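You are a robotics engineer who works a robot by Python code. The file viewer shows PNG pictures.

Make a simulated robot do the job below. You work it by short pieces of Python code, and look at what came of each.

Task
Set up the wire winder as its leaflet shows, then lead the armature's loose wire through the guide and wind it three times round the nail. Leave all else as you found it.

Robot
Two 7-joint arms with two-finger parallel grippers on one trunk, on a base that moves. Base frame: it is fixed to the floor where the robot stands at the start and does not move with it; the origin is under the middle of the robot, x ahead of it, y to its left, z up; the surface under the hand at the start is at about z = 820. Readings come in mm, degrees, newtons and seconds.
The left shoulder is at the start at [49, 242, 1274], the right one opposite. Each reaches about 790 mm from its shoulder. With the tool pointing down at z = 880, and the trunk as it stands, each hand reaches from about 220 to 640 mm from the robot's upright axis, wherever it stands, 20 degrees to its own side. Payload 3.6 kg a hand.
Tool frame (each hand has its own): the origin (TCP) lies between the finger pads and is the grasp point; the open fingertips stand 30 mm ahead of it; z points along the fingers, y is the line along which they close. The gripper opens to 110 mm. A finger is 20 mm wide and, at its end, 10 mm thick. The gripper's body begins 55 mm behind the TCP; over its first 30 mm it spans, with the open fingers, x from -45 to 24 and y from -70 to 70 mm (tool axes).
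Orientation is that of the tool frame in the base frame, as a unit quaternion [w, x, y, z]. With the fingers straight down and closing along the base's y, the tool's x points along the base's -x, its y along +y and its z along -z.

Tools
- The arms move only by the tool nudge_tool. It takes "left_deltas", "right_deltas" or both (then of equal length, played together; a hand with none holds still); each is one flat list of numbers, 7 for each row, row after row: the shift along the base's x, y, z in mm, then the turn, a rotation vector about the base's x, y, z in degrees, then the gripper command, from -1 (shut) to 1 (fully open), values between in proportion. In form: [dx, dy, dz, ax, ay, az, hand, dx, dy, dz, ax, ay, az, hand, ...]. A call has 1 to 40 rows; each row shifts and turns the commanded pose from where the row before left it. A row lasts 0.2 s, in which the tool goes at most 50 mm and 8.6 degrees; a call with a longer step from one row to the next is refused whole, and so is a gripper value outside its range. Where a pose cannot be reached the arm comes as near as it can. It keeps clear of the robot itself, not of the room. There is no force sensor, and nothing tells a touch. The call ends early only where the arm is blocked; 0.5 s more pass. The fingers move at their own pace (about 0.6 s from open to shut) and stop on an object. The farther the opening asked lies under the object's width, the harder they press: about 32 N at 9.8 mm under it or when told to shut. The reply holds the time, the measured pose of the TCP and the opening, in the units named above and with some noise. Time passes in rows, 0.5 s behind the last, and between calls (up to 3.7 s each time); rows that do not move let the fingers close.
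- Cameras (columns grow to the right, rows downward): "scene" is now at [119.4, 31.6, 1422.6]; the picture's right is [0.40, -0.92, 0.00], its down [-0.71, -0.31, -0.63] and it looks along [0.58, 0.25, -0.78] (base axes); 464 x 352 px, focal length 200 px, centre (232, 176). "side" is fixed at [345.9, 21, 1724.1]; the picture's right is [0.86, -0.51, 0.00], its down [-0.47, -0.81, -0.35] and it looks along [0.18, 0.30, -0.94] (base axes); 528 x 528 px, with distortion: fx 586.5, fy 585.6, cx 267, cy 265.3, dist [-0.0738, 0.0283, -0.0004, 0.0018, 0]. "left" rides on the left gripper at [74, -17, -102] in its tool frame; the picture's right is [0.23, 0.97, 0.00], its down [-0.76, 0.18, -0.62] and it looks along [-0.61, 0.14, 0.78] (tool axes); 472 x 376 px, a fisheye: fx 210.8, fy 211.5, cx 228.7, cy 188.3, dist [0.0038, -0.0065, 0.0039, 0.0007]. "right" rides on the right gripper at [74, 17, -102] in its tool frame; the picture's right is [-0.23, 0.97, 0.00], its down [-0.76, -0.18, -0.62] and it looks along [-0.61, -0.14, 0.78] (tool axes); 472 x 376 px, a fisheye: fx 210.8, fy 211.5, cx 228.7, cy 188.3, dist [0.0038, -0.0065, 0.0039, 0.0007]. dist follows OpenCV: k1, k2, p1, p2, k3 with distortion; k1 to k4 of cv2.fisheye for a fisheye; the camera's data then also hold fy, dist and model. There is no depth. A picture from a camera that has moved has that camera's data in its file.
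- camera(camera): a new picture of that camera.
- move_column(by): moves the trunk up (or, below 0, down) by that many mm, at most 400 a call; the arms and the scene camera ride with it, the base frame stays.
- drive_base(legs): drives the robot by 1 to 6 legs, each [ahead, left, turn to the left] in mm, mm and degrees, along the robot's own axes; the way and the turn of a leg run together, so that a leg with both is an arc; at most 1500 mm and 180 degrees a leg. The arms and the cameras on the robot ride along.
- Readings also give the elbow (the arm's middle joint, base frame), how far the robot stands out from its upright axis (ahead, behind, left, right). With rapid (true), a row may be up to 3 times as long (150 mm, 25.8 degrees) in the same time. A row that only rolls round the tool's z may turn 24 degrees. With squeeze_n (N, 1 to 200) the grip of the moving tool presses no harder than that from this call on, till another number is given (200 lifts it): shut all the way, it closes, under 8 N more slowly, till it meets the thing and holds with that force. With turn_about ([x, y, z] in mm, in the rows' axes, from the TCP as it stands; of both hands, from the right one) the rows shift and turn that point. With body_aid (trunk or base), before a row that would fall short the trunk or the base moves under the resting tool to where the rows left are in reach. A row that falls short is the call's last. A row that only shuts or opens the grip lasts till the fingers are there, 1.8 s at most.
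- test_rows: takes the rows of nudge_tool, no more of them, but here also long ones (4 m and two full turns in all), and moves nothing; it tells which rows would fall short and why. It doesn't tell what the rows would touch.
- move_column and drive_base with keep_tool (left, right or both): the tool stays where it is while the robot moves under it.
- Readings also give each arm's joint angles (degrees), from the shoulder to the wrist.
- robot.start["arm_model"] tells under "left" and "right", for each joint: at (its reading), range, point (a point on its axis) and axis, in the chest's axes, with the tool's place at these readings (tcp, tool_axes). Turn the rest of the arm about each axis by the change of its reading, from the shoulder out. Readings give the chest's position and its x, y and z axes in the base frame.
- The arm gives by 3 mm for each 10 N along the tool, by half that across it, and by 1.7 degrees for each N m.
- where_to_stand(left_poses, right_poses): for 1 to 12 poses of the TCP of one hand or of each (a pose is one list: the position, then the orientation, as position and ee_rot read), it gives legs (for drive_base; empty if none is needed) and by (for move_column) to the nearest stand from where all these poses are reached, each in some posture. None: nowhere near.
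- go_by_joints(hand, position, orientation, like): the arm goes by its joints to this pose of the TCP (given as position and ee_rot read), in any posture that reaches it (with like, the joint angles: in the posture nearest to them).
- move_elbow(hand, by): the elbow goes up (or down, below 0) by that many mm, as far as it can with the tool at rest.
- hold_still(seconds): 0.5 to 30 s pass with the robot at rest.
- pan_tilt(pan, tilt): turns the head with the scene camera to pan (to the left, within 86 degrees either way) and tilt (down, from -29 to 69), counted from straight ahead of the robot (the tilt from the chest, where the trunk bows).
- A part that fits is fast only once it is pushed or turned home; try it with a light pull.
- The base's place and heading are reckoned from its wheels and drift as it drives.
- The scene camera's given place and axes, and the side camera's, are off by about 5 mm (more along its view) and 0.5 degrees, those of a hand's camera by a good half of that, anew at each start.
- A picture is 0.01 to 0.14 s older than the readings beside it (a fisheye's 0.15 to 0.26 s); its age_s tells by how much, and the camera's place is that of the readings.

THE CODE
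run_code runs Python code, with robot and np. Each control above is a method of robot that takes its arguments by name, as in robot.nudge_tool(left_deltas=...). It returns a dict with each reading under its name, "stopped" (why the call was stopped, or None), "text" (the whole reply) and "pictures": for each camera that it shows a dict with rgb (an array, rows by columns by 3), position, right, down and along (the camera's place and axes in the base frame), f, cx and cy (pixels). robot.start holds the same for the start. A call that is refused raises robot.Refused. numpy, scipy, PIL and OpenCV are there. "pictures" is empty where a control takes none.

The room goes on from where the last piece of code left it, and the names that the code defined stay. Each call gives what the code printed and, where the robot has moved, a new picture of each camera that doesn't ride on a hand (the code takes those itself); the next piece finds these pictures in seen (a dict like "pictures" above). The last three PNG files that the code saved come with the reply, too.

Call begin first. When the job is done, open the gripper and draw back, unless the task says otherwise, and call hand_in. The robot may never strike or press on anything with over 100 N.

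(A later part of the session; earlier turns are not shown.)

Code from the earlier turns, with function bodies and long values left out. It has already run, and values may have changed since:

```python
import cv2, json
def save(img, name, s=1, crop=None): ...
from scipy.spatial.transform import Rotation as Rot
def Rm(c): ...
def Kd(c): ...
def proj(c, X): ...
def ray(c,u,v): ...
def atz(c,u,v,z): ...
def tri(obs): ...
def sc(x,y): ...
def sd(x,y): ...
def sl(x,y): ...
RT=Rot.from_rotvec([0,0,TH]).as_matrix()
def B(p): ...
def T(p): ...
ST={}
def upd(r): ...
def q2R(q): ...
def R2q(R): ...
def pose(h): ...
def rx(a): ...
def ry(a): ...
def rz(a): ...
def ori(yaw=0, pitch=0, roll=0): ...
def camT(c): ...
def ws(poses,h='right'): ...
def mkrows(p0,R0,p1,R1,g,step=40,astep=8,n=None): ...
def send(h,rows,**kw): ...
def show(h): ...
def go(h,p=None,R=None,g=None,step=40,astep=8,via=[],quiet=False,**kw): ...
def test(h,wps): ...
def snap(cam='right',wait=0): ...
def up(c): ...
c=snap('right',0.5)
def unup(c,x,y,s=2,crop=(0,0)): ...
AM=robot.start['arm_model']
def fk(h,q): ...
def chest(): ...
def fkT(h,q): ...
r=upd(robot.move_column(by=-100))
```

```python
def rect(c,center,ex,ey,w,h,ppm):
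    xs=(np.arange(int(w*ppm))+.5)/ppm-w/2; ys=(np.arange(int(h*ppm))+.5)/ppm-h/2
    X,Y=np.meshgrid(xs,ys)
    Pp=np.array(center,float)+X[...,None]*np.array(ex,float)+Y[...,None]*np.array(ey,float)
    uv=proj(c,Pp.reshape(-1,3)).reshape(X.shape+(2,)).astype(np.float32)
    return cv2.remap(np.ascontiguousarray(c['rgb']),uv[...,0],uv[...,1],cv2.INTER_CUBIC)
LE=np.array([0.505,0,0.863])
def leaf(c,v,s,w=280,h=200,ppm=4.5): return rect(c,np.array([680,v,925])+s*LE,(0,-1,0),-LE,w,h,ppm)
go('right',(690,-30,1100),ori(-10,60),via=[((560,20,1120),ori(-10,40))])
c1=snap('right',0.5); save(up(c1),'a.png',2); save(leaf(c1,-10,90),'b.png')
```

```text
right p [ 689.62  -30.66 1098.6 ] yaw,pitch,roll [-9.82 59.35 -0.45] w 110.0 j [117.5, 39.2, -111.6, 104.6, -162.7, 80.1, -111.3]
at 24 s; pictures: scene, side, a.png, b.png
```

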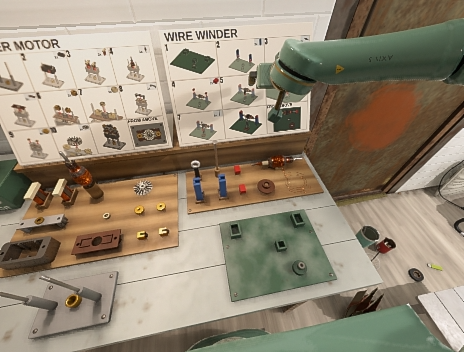

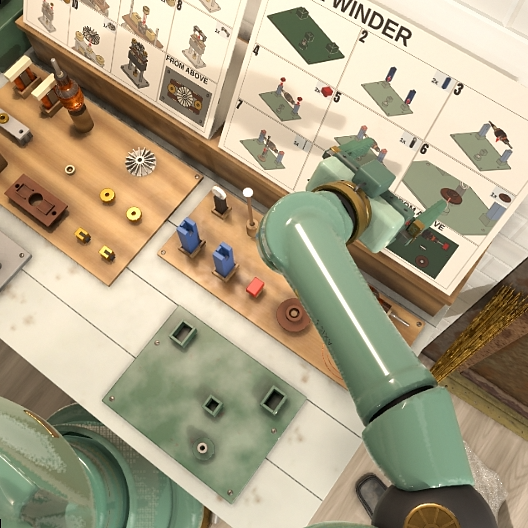

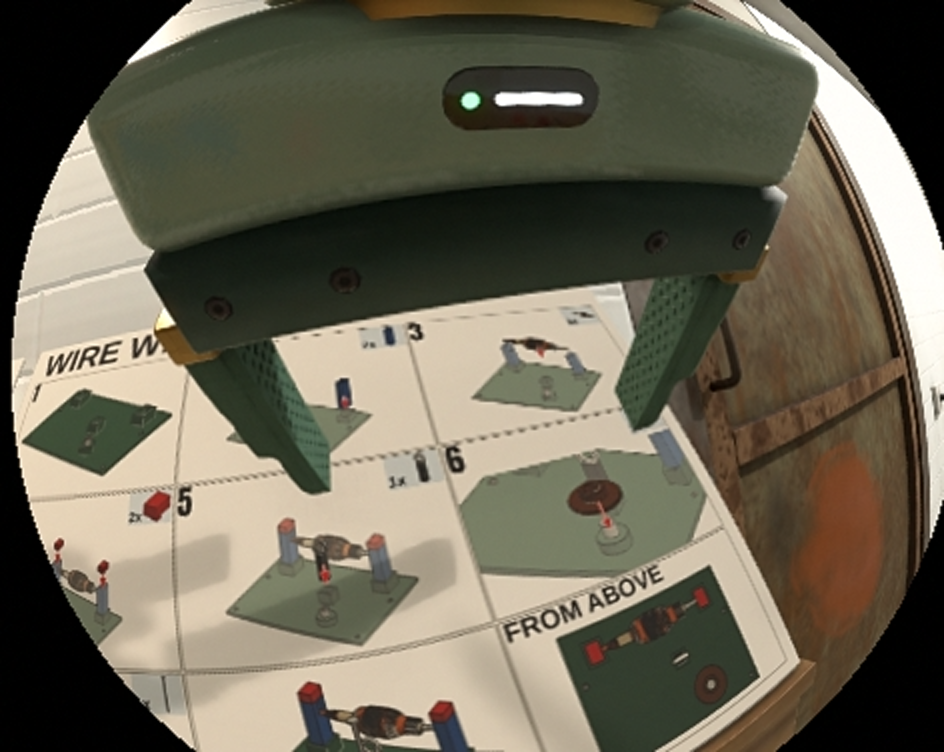

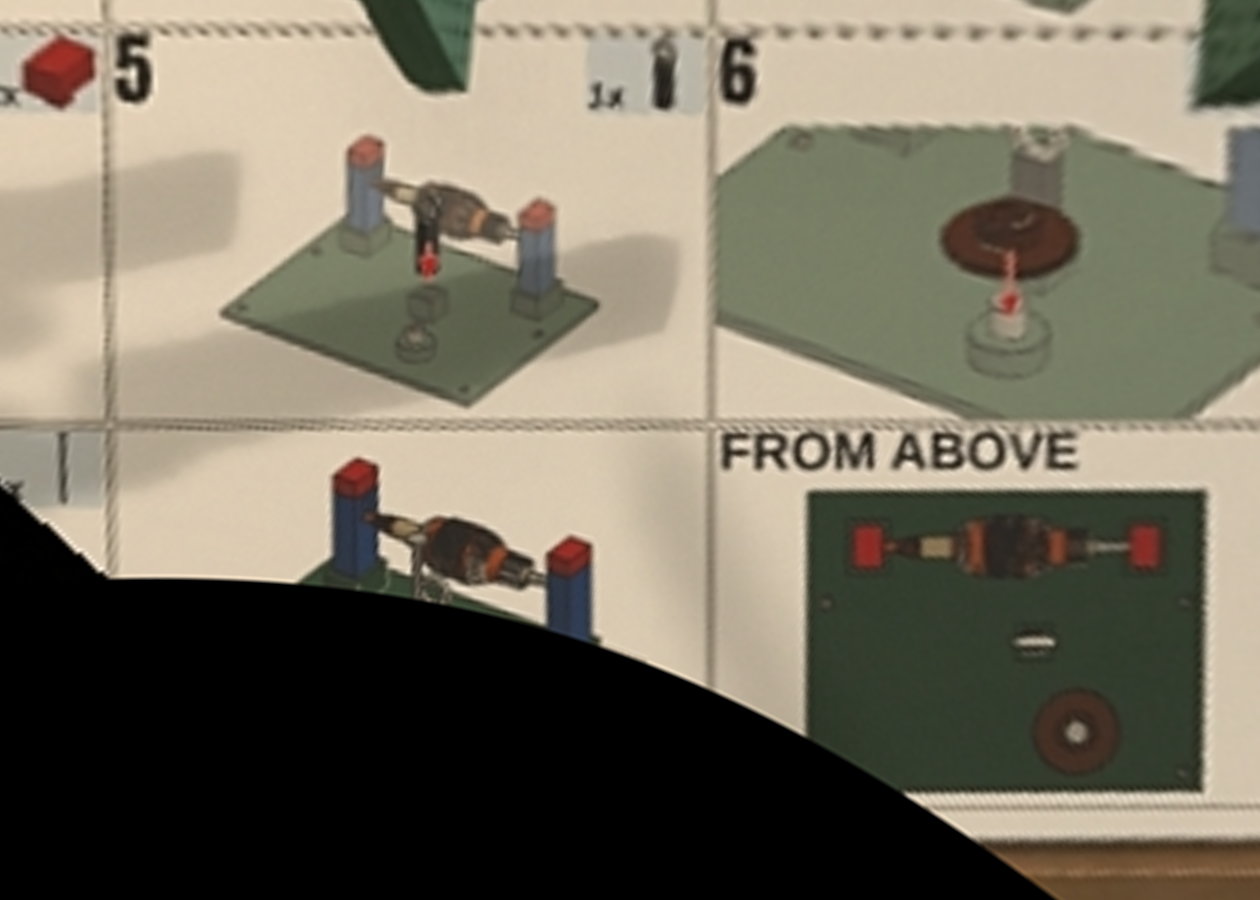

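```python
go('right',(745,0,1180),ori(-15,55))
c2=snap('right',0.5); save(leaf(c2,-10,205,280,130,5),'a.png')
go('right',(700,130,1115),ori(-5,50),via=[((700,80,1150),ori(-10,50))])
c3=snap('right',0.5); save(leaf(c3,115,100,280,200,5),'b.png')
```

```text
right p [ 746.88    0.29 1180.  ] yaw,pitch,roll [-14.94  55.02  -0.14] w 110.0 j [122.2, 25.0, -106.7, 79.7, -144.7, 82.1, -126.1]
right p [ 698.04  130.35 1114.8 ] yaw,pitch,roll [-4.41 50.26 -0.67] w 110.0 j [118.2, 14.3, -105.7, 85.5, -145.5, 84.1, -119.5]
at 28 s; pictures: scene, side, a.png, b.png
```

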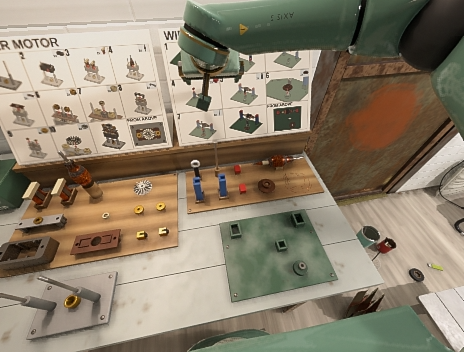

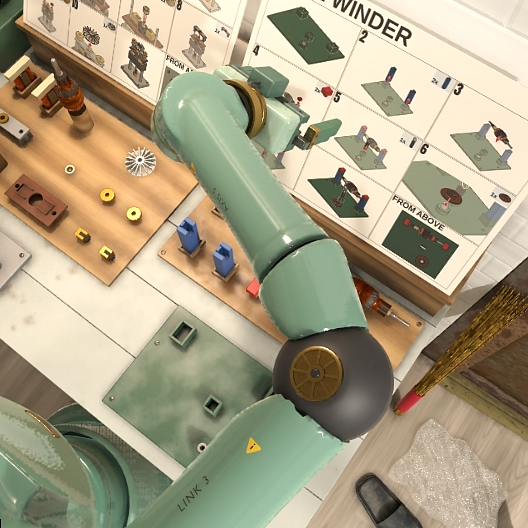

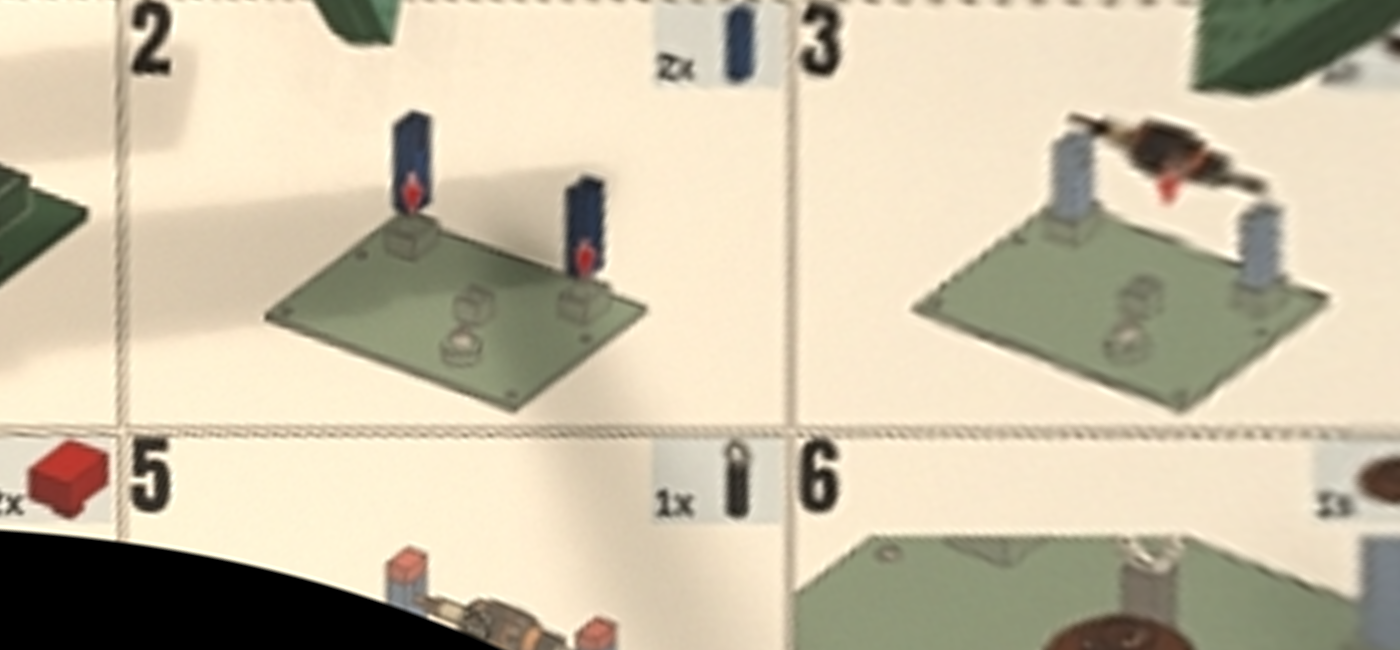

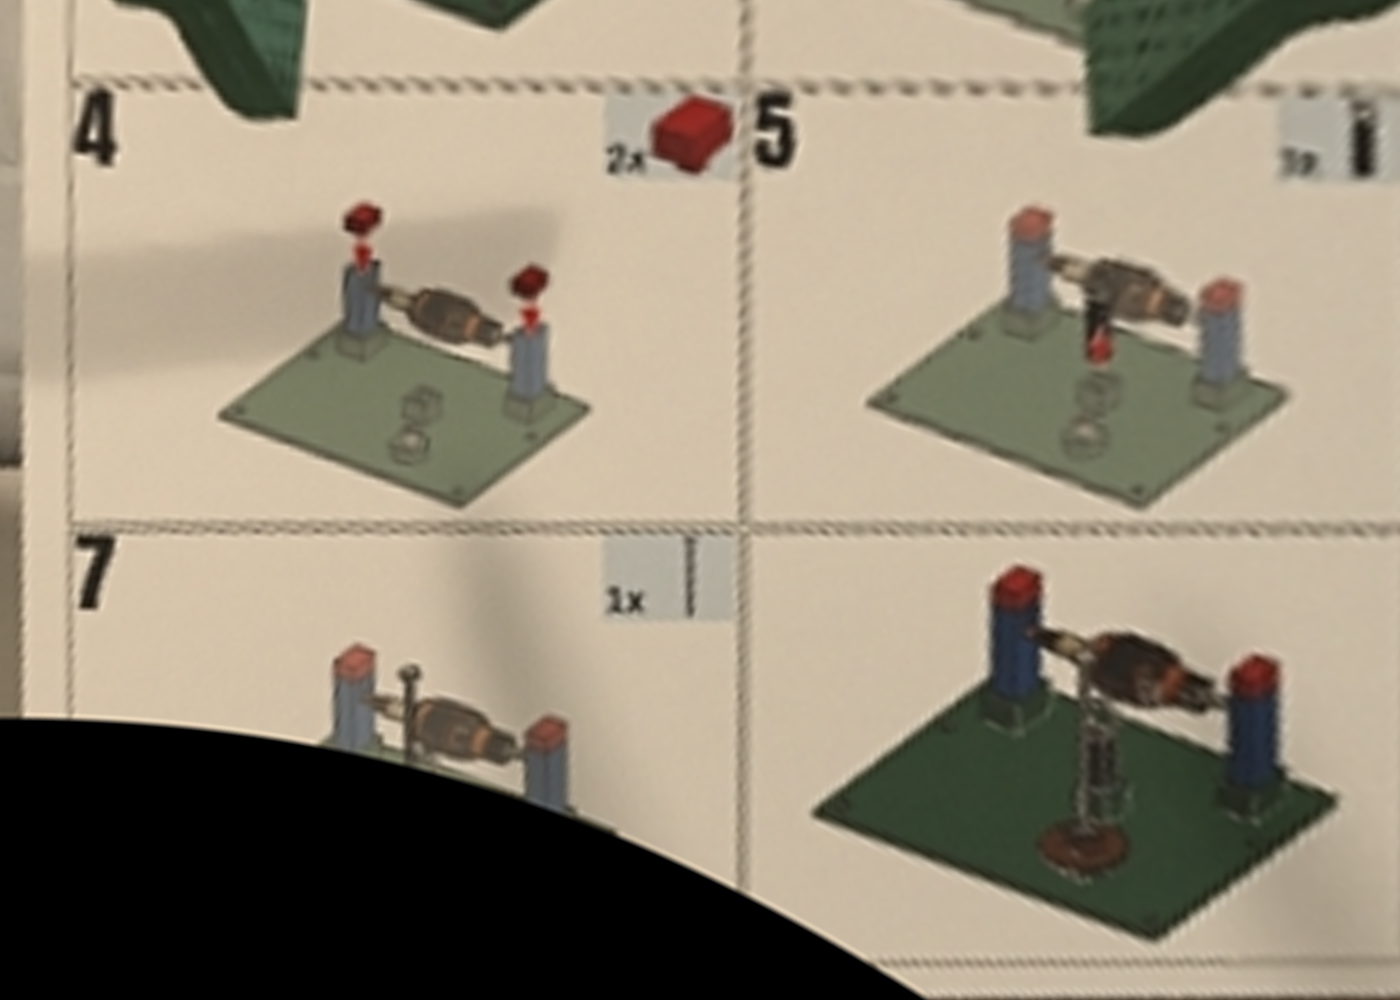

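```python
V={}
def snapP(cam='right',wait=0.5):
    c=snap(cam,wait)
    if cam in('left','right'): c['tp'],c['tR']=pose(cam)
    return c
go('right',(610,175,1020),ori(-10,10),via=[((620,130,1100),ori(-10,30))])
V['a']=snapP(); save(up(V['a']),'a.png',2.5)
go('right',(610,20,1020),ori(-10,10),quiet=True)
go('right',(600,20,930),ori(-10,10))
V['b']=snapP(); save(up(V['b']),'b.png',2.5)
go('right',(600,-85,930),ori(-15,10))
V['c']=snapP(); save(up(V['c']),'c.png',2.5)
```

```text
right p [ 608.51  175.66 1020.6 ] yaw,pitch,roll [-10.     9.83   0.16] w 110.0 j [109.8, 6.9, -100.3, 73.6, -116.5, 98.3, -134.1]
right p [601.71  20.26 929.  ] yaw,pitch,roll [-10.33  10.04  -0.07] w 110.0 j [102.4, 31.9, -105.3, 92.0, -122.7, 87.1, -133.3]
right p [599.47 -84.75 929.6 ] yaw,pitch,roll [-14.87   9.8    0.35] w 110.0 j [103.8, 46.1, -107.1, 94.7, -121.4, 84.9, -139.6]
at 35 s; pictures: scene, side, a.png, b.png, c.png
```

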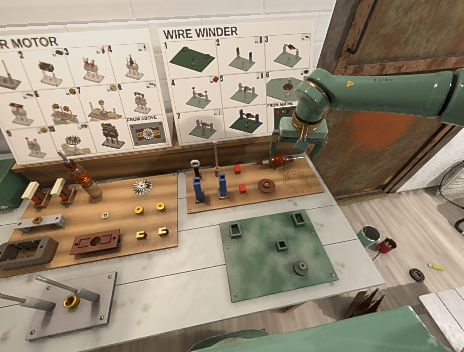

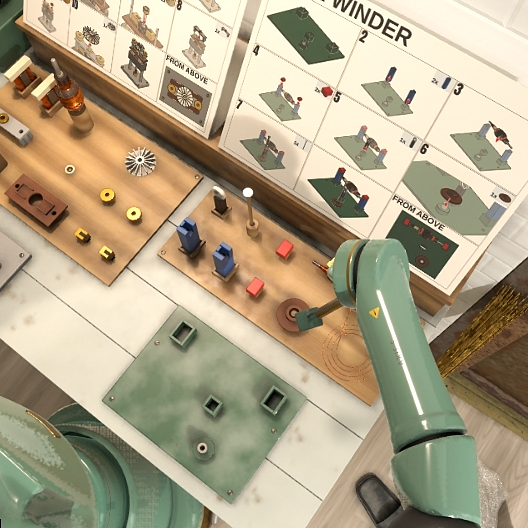

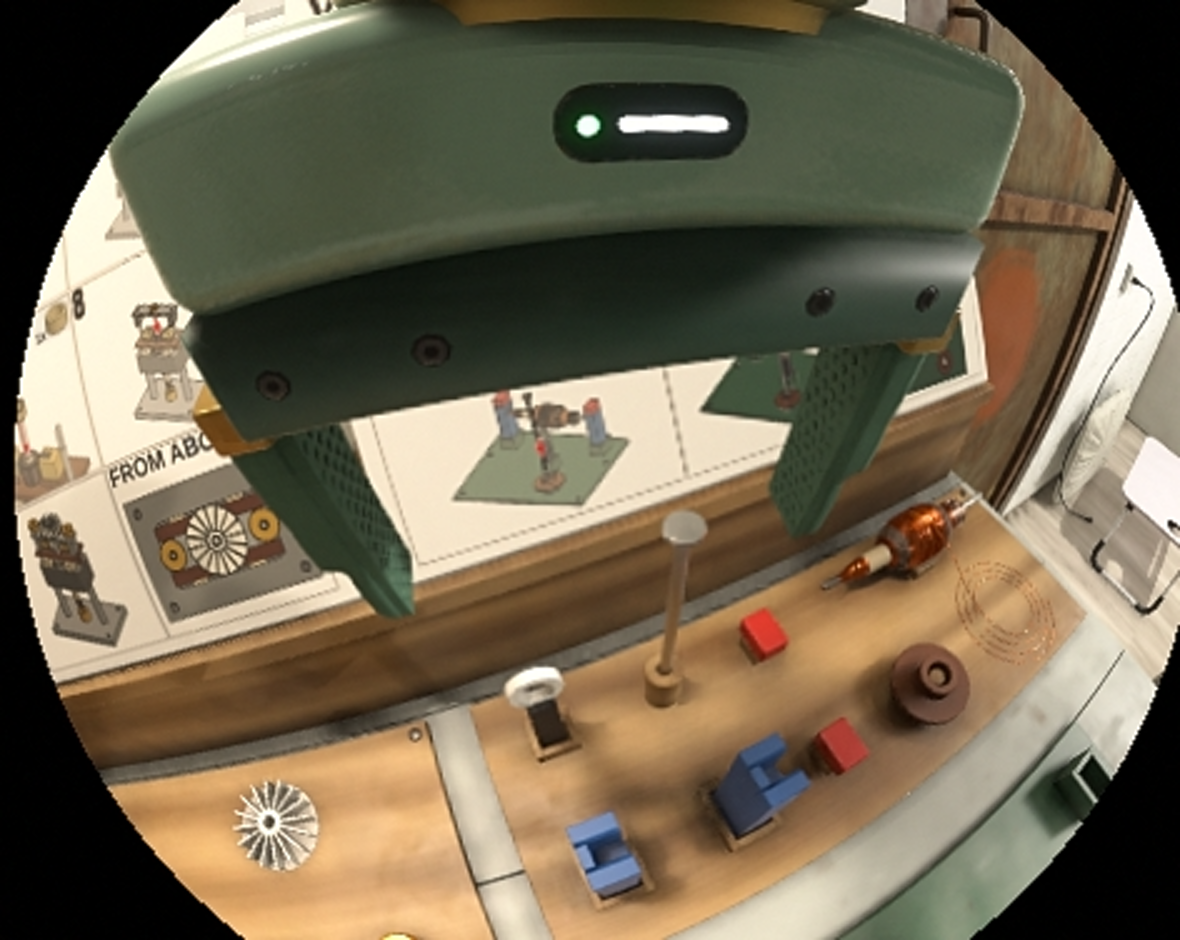

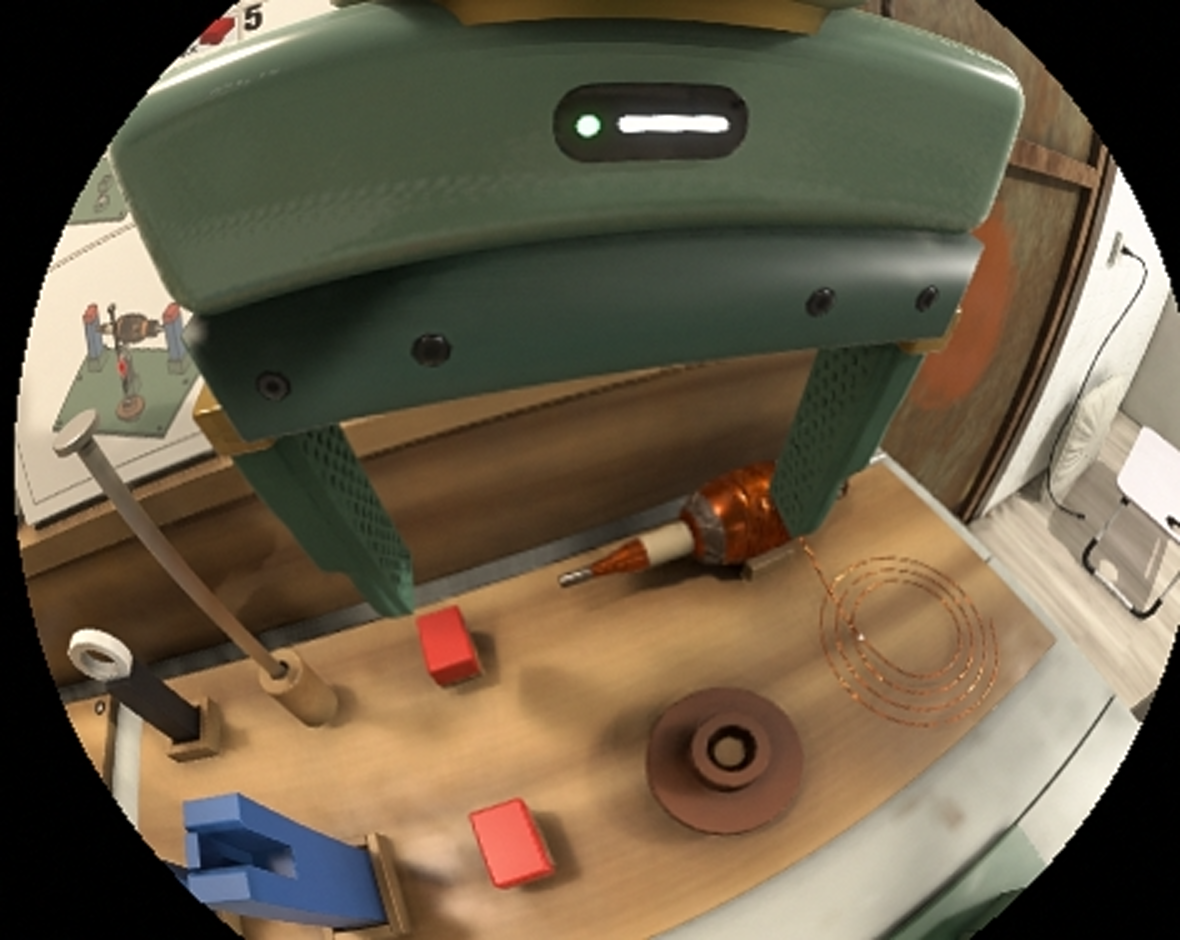

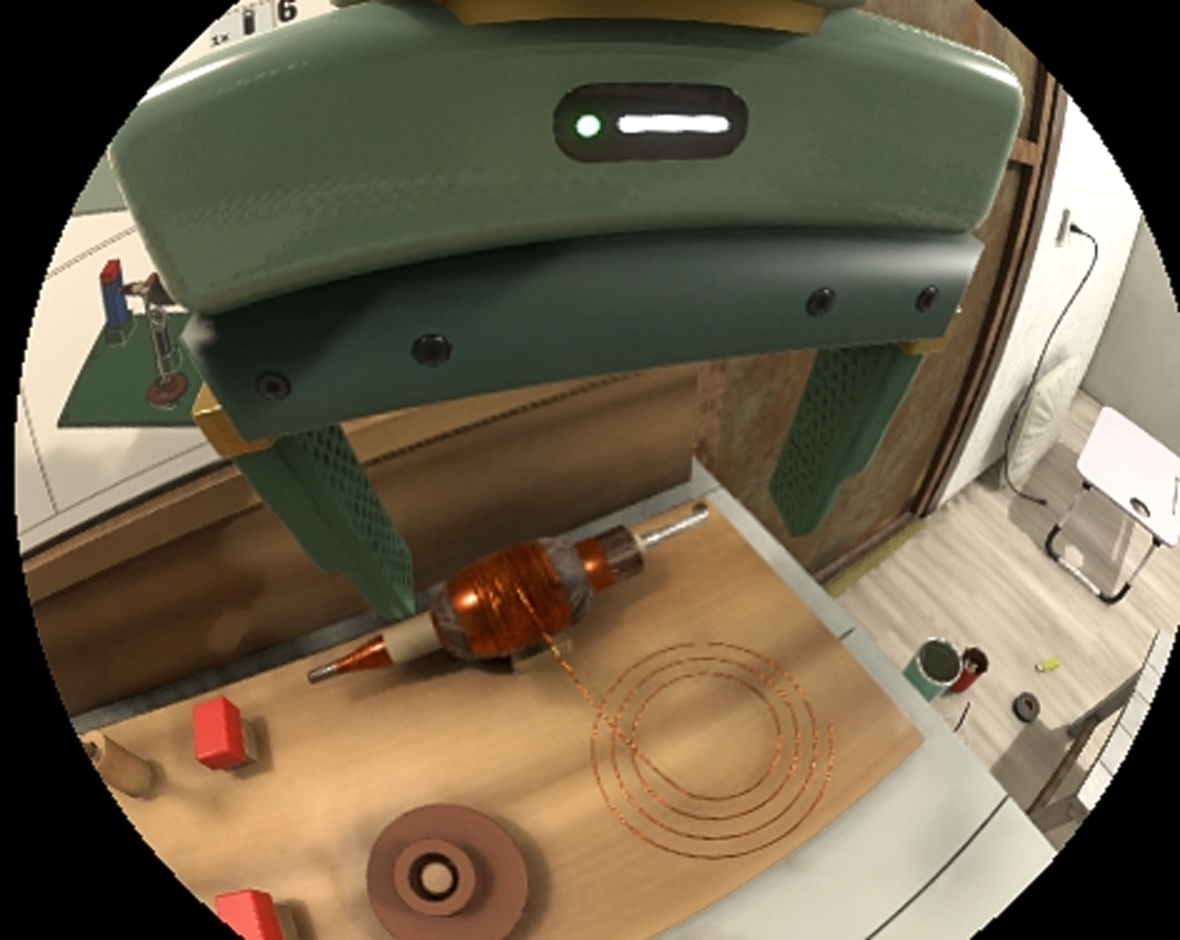

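```python
go('right',(440,-20,990),ori(-10,0),via=[((560,-85,990),ori(-15,0))])
K=[]
poses=[((400,20,940),ori(0,0)),((390,20,930),ori(-10,-15)),((430,-30,930),ori(-15,15)),((370,-20,930),ori(-45,0)),((350,-30,930),ori(-90,0)),((400,60,940),ori(-90,-10)),((320,-20,930),ori(-135,0)),((320,20,930),ori(-180,0)),((370,20,980),ori(-180,0))]
for p,R in poses:
    go('right',p,R); K.append(snapP())
def top(c,cu,cv,z,w=300,h=260,ppm=2): return rect(c,(cu,cv,z),(0,-1,0),(-1,0,0),w,h,ppm)
def grid(ims,n):
    ims=list(ims)
    while len(ims)%n: ims.append(np.zeros_like(ims[0]))
    return np.vstack([np.hstack(ims[i:i+n]) for i in range(0,len(ims),n)])
save(grid([top(k,355,30,830,ppm=1.6) for k in K],3),'a.png')
```

```text
right p [439.19 -20.62 991.4 ] yaw,pitch,roll [-10.38   0.27  -0.72] w 110.0 j [112.5, 51.5, -104.0, 127.4, -116.3, 99.6, -125.8]
right p [399.27  21.86 938.6 ] yaw,pitch,roll [ 0.28 -0.02  0.47] w 110.0 j [104.9, 45.1, -106.2, 133.2, -123.0, 93.1, -120.1]
right p [389.16  19.51 931.7 ] yaw,pitch,roll [ -9.83 -14.94  -0.14] w 110.0 j [100.7, 45.2, -104.0, 124.7, -109.7, 95.2, -121.9]
right p [431.68 -31.46 930.  ] yaw,pitch,roll [-15.23  15.02   0.61] w 110.0 j [105.7, 53.4, -111.8, 137.7, -142.8, 93.9, -105.3]
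right p [369.95 -19.82 929.3 ] yaw,pitch,roll [-45.27  -0.05  -0.36] w 110.0 j [98.4, 55.6, -102.8, 140.6, -130.5, 98.5, -79.3]
right p [354.05 -29.17 929.5 ] yaw,pitch,roll [-86.75   0.16  -0.04] w 110.0 j [92.0, 58.9, -96.7, 144.3, -134.9, 103.7, -40.0]
right p [398.7   59.55 939.  ] yaw,pitch,roll [-89.92  -9.89  -0.22] w 110.0 j [87.6, 44.9, -88.2, 132.6, -129.1, 97.1, -32.4]
right p [353.58  11.85 935.  ] yaw,pitch,roll [-117.32   -4.01   -1.13] w 110.0 j [84.9, 52.7, -88.1, 144.3, -137.1, 105.8, -5.0]
right p [350.48  14.03 933.3 ] yaw,pitch,roll [-121.38   -3.31   -1.38] w 110.0 j [84.3, 52.0, -87.8, 144.1, -137.5, 107.0, -1.3]
right p [370.58  19.21 980.7 ] yaw,pitch,roll [-179.83   -0.2     0.16] w 110.0 j [84.3, 46.1, -75.5, 139.9, -137.7, 125.1, 48.0]
at 52 s; pictures: scene, side, a.png
```

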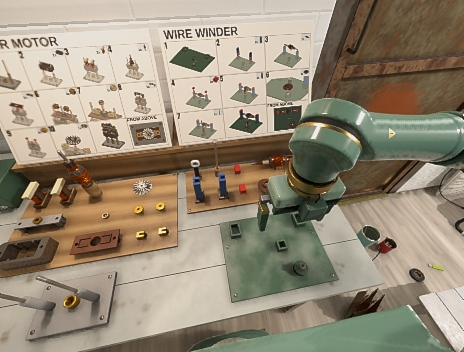

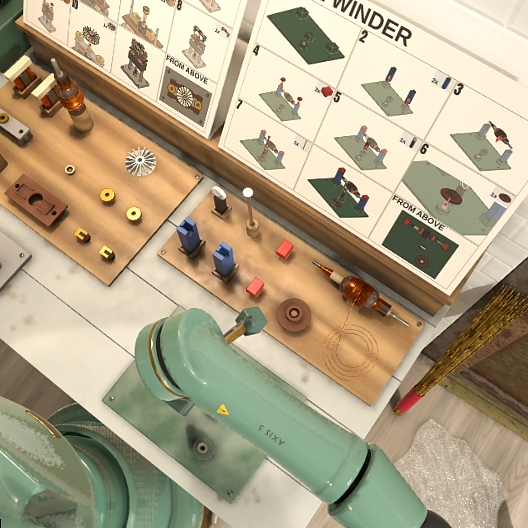

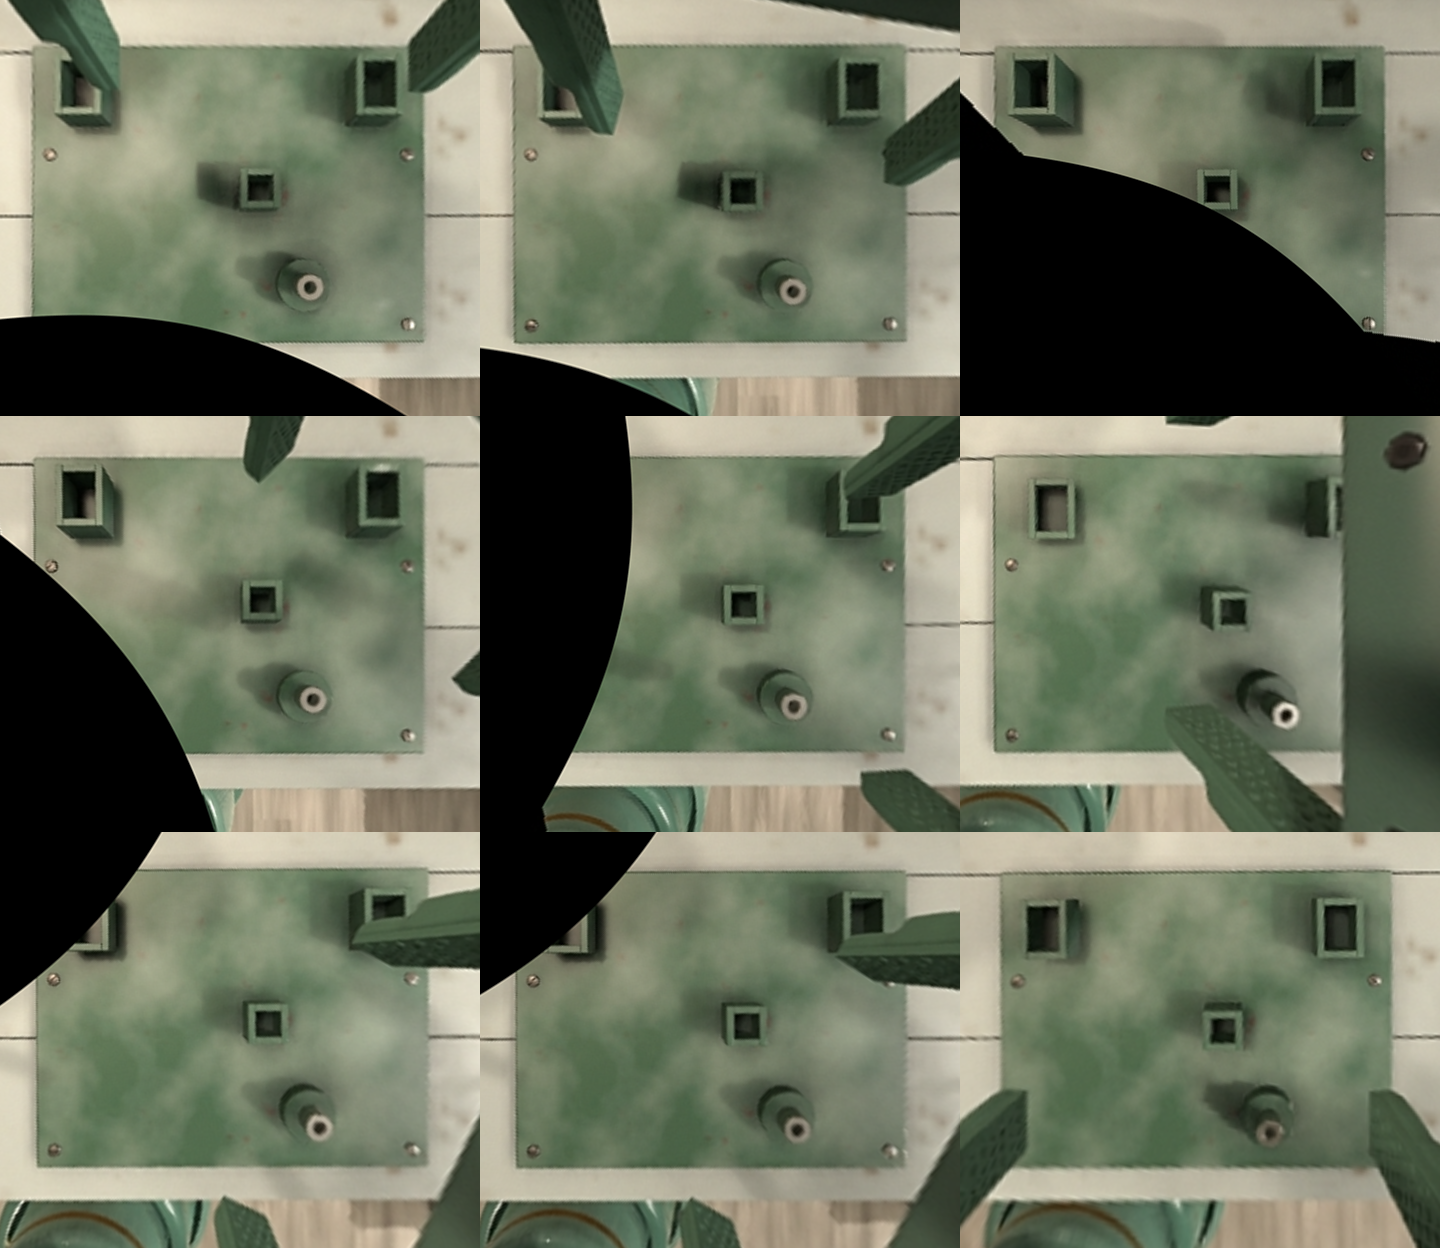

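```python
from scipy.optimize import least_squares
# camera in tool frame (given)
def camtool(c): return c['tR'].T@(c['position']-c['tp']), c['tR'].T@Rm(c).T
for k in K[:4]: print(camtool(k)[0], Rot.from_matrix(camtool(k)[1]).as_rotvec(degrees=True))
CAL={'right':np.zeros(6),'left':np.zeros(6)}
def fix(c,x):
    c=dict(c)
    if 'raw' not in c: c['raw']=(np.array(c['position']),Rm(c))
    p,M=c['raw']; tR=c['tR']
    dR=tR@Rot.from_rotvec(np.radians(x[3:])).as_matrix()@tR.T
    c['position']=p+tR@x[:3]; M=M@dR.T
    c['right'],c['down'],c['along']=M
    return c
def g2(x,y): return (355+130-(y+.5)/1.6, 30+150-(x+.5)/1.6)
F={'s1':(*g2(51,154),830),'s2':(*g2(407,154),830),'s3':(*g2(408,324),830),'s4':(*g2(51,325),830),'peg':(298,-10,858),
   'c1':(*g2(34,45),828),'c2':(*g2(424,45),828),'c3':(*g2(424,341),828),'c4':(*g2(34,341),828),'g':(366,17,850),'sl':(428,121,850),'sr':(428,-59,850)}
print(F)
def patch(c,X,w=24,ppm=6): return top(c,X[0],X[1],X[2],w,w,ppm)
save(grid([patch(k,X,40,3) for k in K for X in F.values()],len(F)),'a.png')
```

```text
[  72.73   17.3  -104.24] [-27.27 -34.31  98.96]
[  72.51   16.81 -103.36] [-27.27 -34.35  98.77]
[  74.56   17.92 -102.77] [-27.35 -34.61  98.56]
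[  73.48   17.46 -101.65] [-27.61 -34.65  98.83]
{'s1': (388.4375, 147.8125, 830), 's2': (388.4375, -74.6875, 830), 's3': (282.1875, -75.3125, 830), 's4': (281.5625, 147.8125, 830), 'peg': (298, -10, 858), 'c1': (456.5625, 158.4375, 828), 'c2': (456.5625, -85.3125, 828), 'c3': (271.5625, -85.3125, 828), 'c4': (271.5625, 158.4375, 828), 'g': (366, 17, 850), 'sl': (428, 121, 850), 'sr': (428, -59, 850)}
at 52 s; pictures: a.png
```

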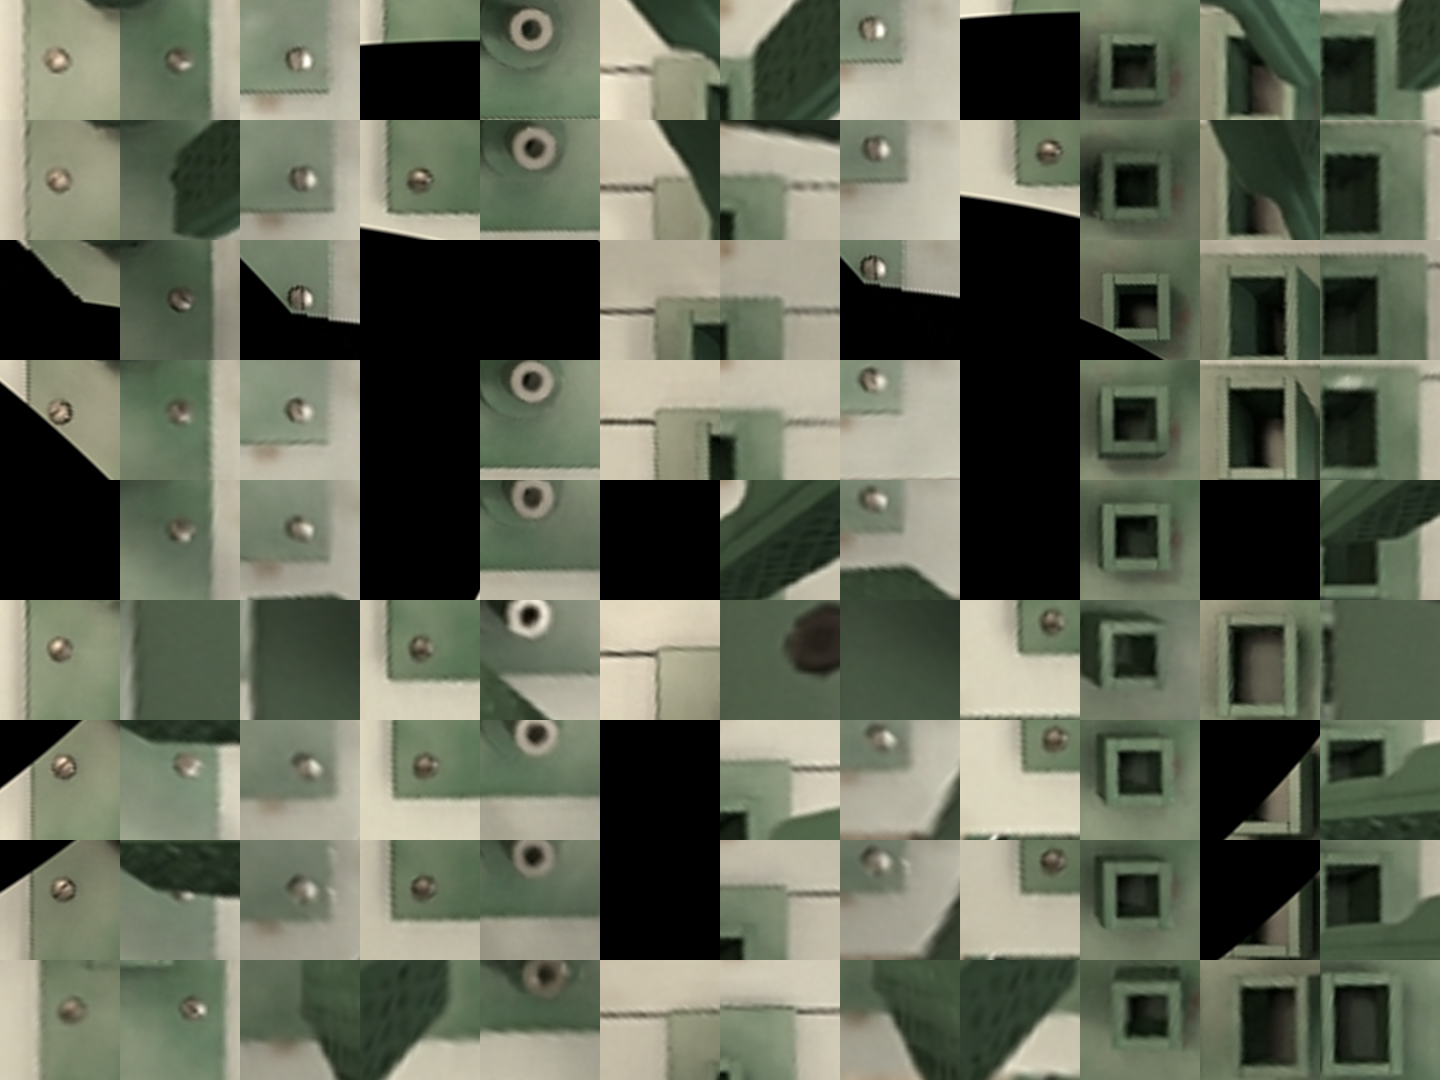

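```python
for i in range(6):
    r=upd(robot.hold_still(seconds=0.5)); r2=robot.camera(camera='right'); c=camT(r2['pictures']['right']); c['tp'],c['tR']=pose('right')
    print(ST['clock'],c['tp'],c['position'],camtool(c)[0],Rot.from_matrix(camtool(c)[1]).as_rotvec(degrees=True),fkT('right',ST['right_joint angles'])[0])
print(r2.keys(), r['right_ee_rot'], r['right_joint angles'])
for k in K: print(camtool(k)[0], Rot.from_matrix(camtool(k)[1]).as_rotvec(degrees=True))
```

```text
52.3 [370.64  19.08 980.5 ] [ 444.53    3.07 1081.9 ] [  73.93   16.82 -101.24] [-27.46 -34.44  98.7 ] [371.28  18.8  980.6 ]
52.8 [370.64  19.08 980.5 ] [ 444.62    3.03 1081.9 ] [  74.02   16.86 -101.24] [-27.47 -34.45  98.7 ] [371.28  18.8  980.6 ]
53.3 [370.73  19.04 980.5 ] [ 444.62    3.03 1081.9 ] [  73.93   16.82 -101.24] [-27.46 -34.45  98.71] [371.28  18.8  980.6 ]
53.8 [370.64  19.08 980.5 ] [ 444.53    3.07 1081.9 ] [  73.93   16.82 -101.24] [-27.47 -34.45  98.7 ] [371.28  18.8  980.6 ]
54.3 [370.64  19.08 980.5 ] [ 444.53    3.07 1081.9 ] [  73.93   16.82 -101.24] [-27.47 -34.45  98.7 ] [371.28  18.8  980.6 ]
54.8 [370.73  19.04 980.5 ] [ 444.62    3.03 1081.9 ] [  73.93   16.82 -101.24] [-27.47 -34.45  98.7 ] [371.28  18.8  980.6 ]
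dict_keys(['stopped', 'text', 'taken', 'pictures']) [0.002, 0.98, 0.201, 0.001] [84.3, 46.1, -75.6, 139.8, -137.7, 125.0, 47.8]
[  72.73   17.3  -104.24] [-27.27 -34.31  98.96]
[  72.51   16.81 -103.36] [-27.27 -34.35  98.77]
[  74.56   17.92 -102.77] [-27.35 -34.61  98.56]
[  73.48   17.46 -101.65] [-27.61 -34.65  98.83]
[  74.5    16.98 -101.22] [-27.53 -34.64  98.79]
[  73.36   17.89 -102.57] [-27.21 -34.49  98.62]
[  74.57   17.25 -102.79] [-27.56 -34.53  98.76]
[  73.6    18.08 -102.48] [-27.35 -34.57  98.79]
[  73.89   16.91 -101.34] [-27.46 -34.45  98.73]
at 55 s; pictures: scene, side
```

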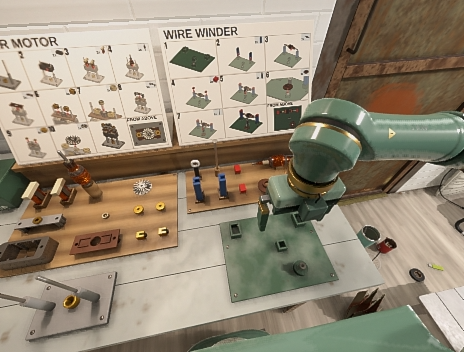

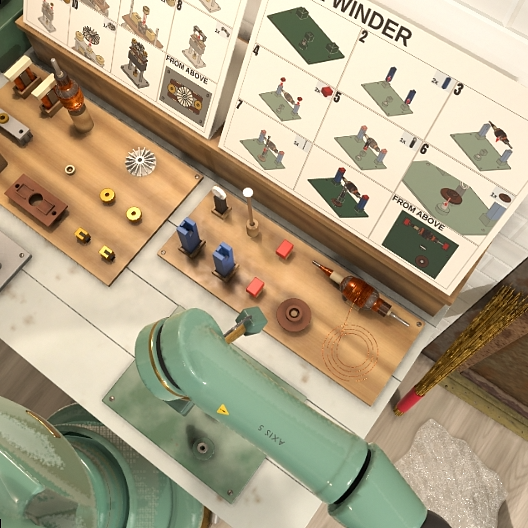

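```python
F0=dict(F)
F={'s1':(388.4,148.5,830),'s2':(388.4,-74.7,830),'s3':(282.2,-75.3,830),'s4':(281.7,147.8,830),'peg':(308,-7.3,858),'g':(364.2,18.8,850),'c2':(457,-85.7,828),'c3':(271.5,-85.3,828),'c4':(271.5,158.5,828),'c1':(457,160,828)}
vis={'s1':[0,1,3,5,6,7,8],'s2':[0,2,3,4,8],'s3':[0,1,2,3,4,6,7],'s4':[1,5,6,7],'peg':[0,1,3,4,5,6,7,8],'g':[0,1,2,3,4,5,6,7,8],'c2':[1,2,3,6,7,8],'c3':[0,1,3,4,6,7],'c4':[1,5,6,7],'c1':[2,3,5,8]}
wid={'peg':17,'g':25}
def gray(a): return cv2.cvtColor(np.ascontiguousarray(a),cv2.COLOR_RGB2GRAY).astype(np.float32)
def sub(res):
    _,mx,_,(x,y)=cv2.minMaxLoc(res); 
    def d(a,b,c): return 0 if a-2*b+c==0 else .5*(a-c)/(a-2*b+c)
    dx=d(res[y,x-1],res[y,x],res[y,x+1]) if 0<x<res.shape[1]-1 else 0
    dy=d(res[y-1,x],res[y,x],res[y+1,x]) if 0<y<res.shape[0]-1 else 0
    return x+dx,y+dy,mx
def match(c,X,tpl,w,m=7,ppm=6):
    im=gray(patch(c,X,w+2*m,ppm)); x,y,mx=sub(cv2.matchTemplate(im,tpl,cv2.TM_CCOEFF_NORMED))
    return np.array([X[0]-(y/ppm-m),X[1]-(x/ppm-m),X[2]]),mx
def camH(c,x,wt):
    # wt=1: camera's own place ; wt=0: from the TCP reading
    c2=dict(c); p,M=c.get('raw',(np.array(c['position']),Rm(c)))
    p2=c['tp']+c['tR']@CT0; M2=(c['tR']@CR0).T
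    d=Rot.from_matrix(M.T@M2).as_rotvec()
    c2['raw']=(wt*p+(1-wt)*p2,(Rot.from_rotvec(d*wt).as_matrix()@M2.T).T)
    return fix(c2,x)
CT0=np.array([74,17,-102.]); CR0=Rot.from_matrix([camtool(k)[1] for k in K]).mean().as_matrix()
x=np.zeros(6); names=list(F); Xs={n:np.array(F[n],float) for n in names}
for it in range(2):
    obs=[]
    KK=[fix(k,x) for k in K]
    for n in names:
        w=wid.get(n,11); tpl=gray(patch(KK[vis[n][0]],Xs[n],w))
        for i in vis[n]:
            Y,mx=match(KK[i],Xs[n],tpl,w)
            if mx>0.5: obs.append((n,i,proj(KK[i],Y)[0]))
    for wt in(0,.5,1):
        def res(z):
            cs=[camH(k,z[:6],wt) for k in K]
            return np.concatenate([proj(cs[i],z[6+3*names.index(n):9+3*names.index(n)])[0]-uv for n,i,uv in obs]+[z[:3]/4,z[3:6]/.5])
        s=least_squares(res,np.concatenate([x]+[Xs[n] for n in names]),loss='soft_l1',f_scale=.7)
        print(wt,len(obs),s.cost,np.sqrt(np.mean(s.fun**2)),s.x[:6])
    x=s.x[:6]; Xs={n:s.x[6+3*j:9+3*j] for j,n in enumerate(names)}
print(Xs)
```

```text
0 60 10.425786049792828 0.4689885829480431 [-1.49 -1.44 -2.55  0.05 -0.01  0.02]
0.5 60 9.653037209030954 0.44262353649452374 [-1.38 -1.43 -1.05  0.09 -0.06 -0.01]
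1 60 10.949342165014787 0.4755536297726794 [-1.35 -1.35  0.39  0.13 -0.08 -0.02]
0 60 14.070112546168625 0.6239391966247508 [-1.6  -0.99 -2.35  0.19 -0.   -0.03]
0.5 60 13.330126367962873 0.5957685058677721 [-1.51 -0.95 -0.87  0.23 -0.05 -0.06]
1 60 14.593282906647952 0.6101741131429329 [-1.48 -0.84  0.61  0.29 -0.08 -0.08]
{'s1': array([390.21, 145.87, 827.91]), 's2': array([390.91, -79.81, 826.24]), 's3': array([284.72, -78.81, 830.  ]), 's4': array([282.87, 145.8 , 828.6 ]), 'peg': array([309.98, -11.07, 855.23]), 'g': array([365.87,  15.36, 849.56]), 'c2': array([459.89, -88.03, 824.55]), 'c3': array([274.45, -87.66, 828.38]), 'c4': array([272.76, 156.2 , 826.72]), 'c1': array([462.76, 157.84, 823.53])}
at 55 s; pictures: none, as the robot has not moved
```

```python
def res(z):
    cs=[camH(k,z[:6],.5) for k in K]; X={n:z[6+3*j:9+3*j] for j,n in enumerate(names)}
    zz=np.array([X[n][2] for n in('s1','s2','s3','s4')]); zc=np.array([X[n][2] for n in('c1','c2','c3','c4')])
    return np.concatenate([proj(cs[i],X[n])[0]-uv for n,i,uv in obs]+[z[:3]/2.5,z[3:6]/.3,(zz-zz.mean())*3,(zc-zc.mean())*3])
s=least_squares(res,s.x,loss='soft_l1',f_scale=.5); print(s.cost,s.x[:6]); print({n:s.x[6+3*j:9+3*j] for j,n in enumerate(names)})
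CAL['right']=s.x[:6]
def sn(wait=0.5):
    c=snapP('right',wait); c['w']=ST['right_grip_width']
    c=camH(c,CAL['right'],.5)
    # tool pose consistent with this camera pose
    c['tR2']=c['raw'][1].T@CR0.T; c['tp2']=c['raw'][0]-c['tR2']@CT0
    return c
K=[camH(k,CAL['right'],.5) for k in K]; V={n:camH(k,CAL['right'],.5) for n,k in V.items()}
go('right',(450,60,1020),ori(-90),quiet=True)
go('right',(555,210,1020),ori(0,0),via=[((480,150,1020),ori(-10))])
A=[sn()]
go('right',(553,212,965),ori(0,0)); A.append(sn())
go('right',(545,140,975),ori(0,0),via=[((530,212,975),None),((530,140,975),None)]); A.append(sn())
save(up(A[1]),'a.png',2.5)
save(grid([top(k,560,175,z,130,70,4) for z in(915,925) for k in A],3),'b.png')
```

```text
12.253853937538507 [-1.56 -1.1  -0.53  0.19 -0.03 -0.04]
{'s1': array([390.09, 146.31, 827.84]), 's2': array([390.48, -79.44, 827.82]), 's3': array([283.49, -80.34, 827.85]), 's4': array([282.12, 146.51, 827.85]), 'peg': array([309.46, -11.22, 855.26]), 'g': array([365.66,  15.33, 849.82]), 'c2': array([459.59, -87.88, 825.44]), 'c3': array([272.78, -89.84, 825.47]), 'c4': array([271.72, 157.19, 825.47]), 'c1': array([462.35, 157.71, 825.46])}
right p [ 556.84  209.32 1019.6 ] yaw,pitch,roll [-0.3  -0.43  0.2 ] w 110.0 j [109.1, 3.7, -99.1, 74.6, -109.2, 102.2, -142.1]
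right p [553.02 211.58 965.7 ] yaw,pitch,roll [-0.3  -0.02 -0.11] w 110.0 j [103.1, 3.4, -100.2, 75.7, -113.3, 98.1, -138.3]
right p [543.67 139.87 973.6 ] yaw,pitch,roll [0.28 0.16 0.2 ] w 110.0 j [105.4, 16.7, -101.1, 89.6, -113.0, 96.8, -138.1]
at 64 s; pictures: scene, side, a.png, b.png
```

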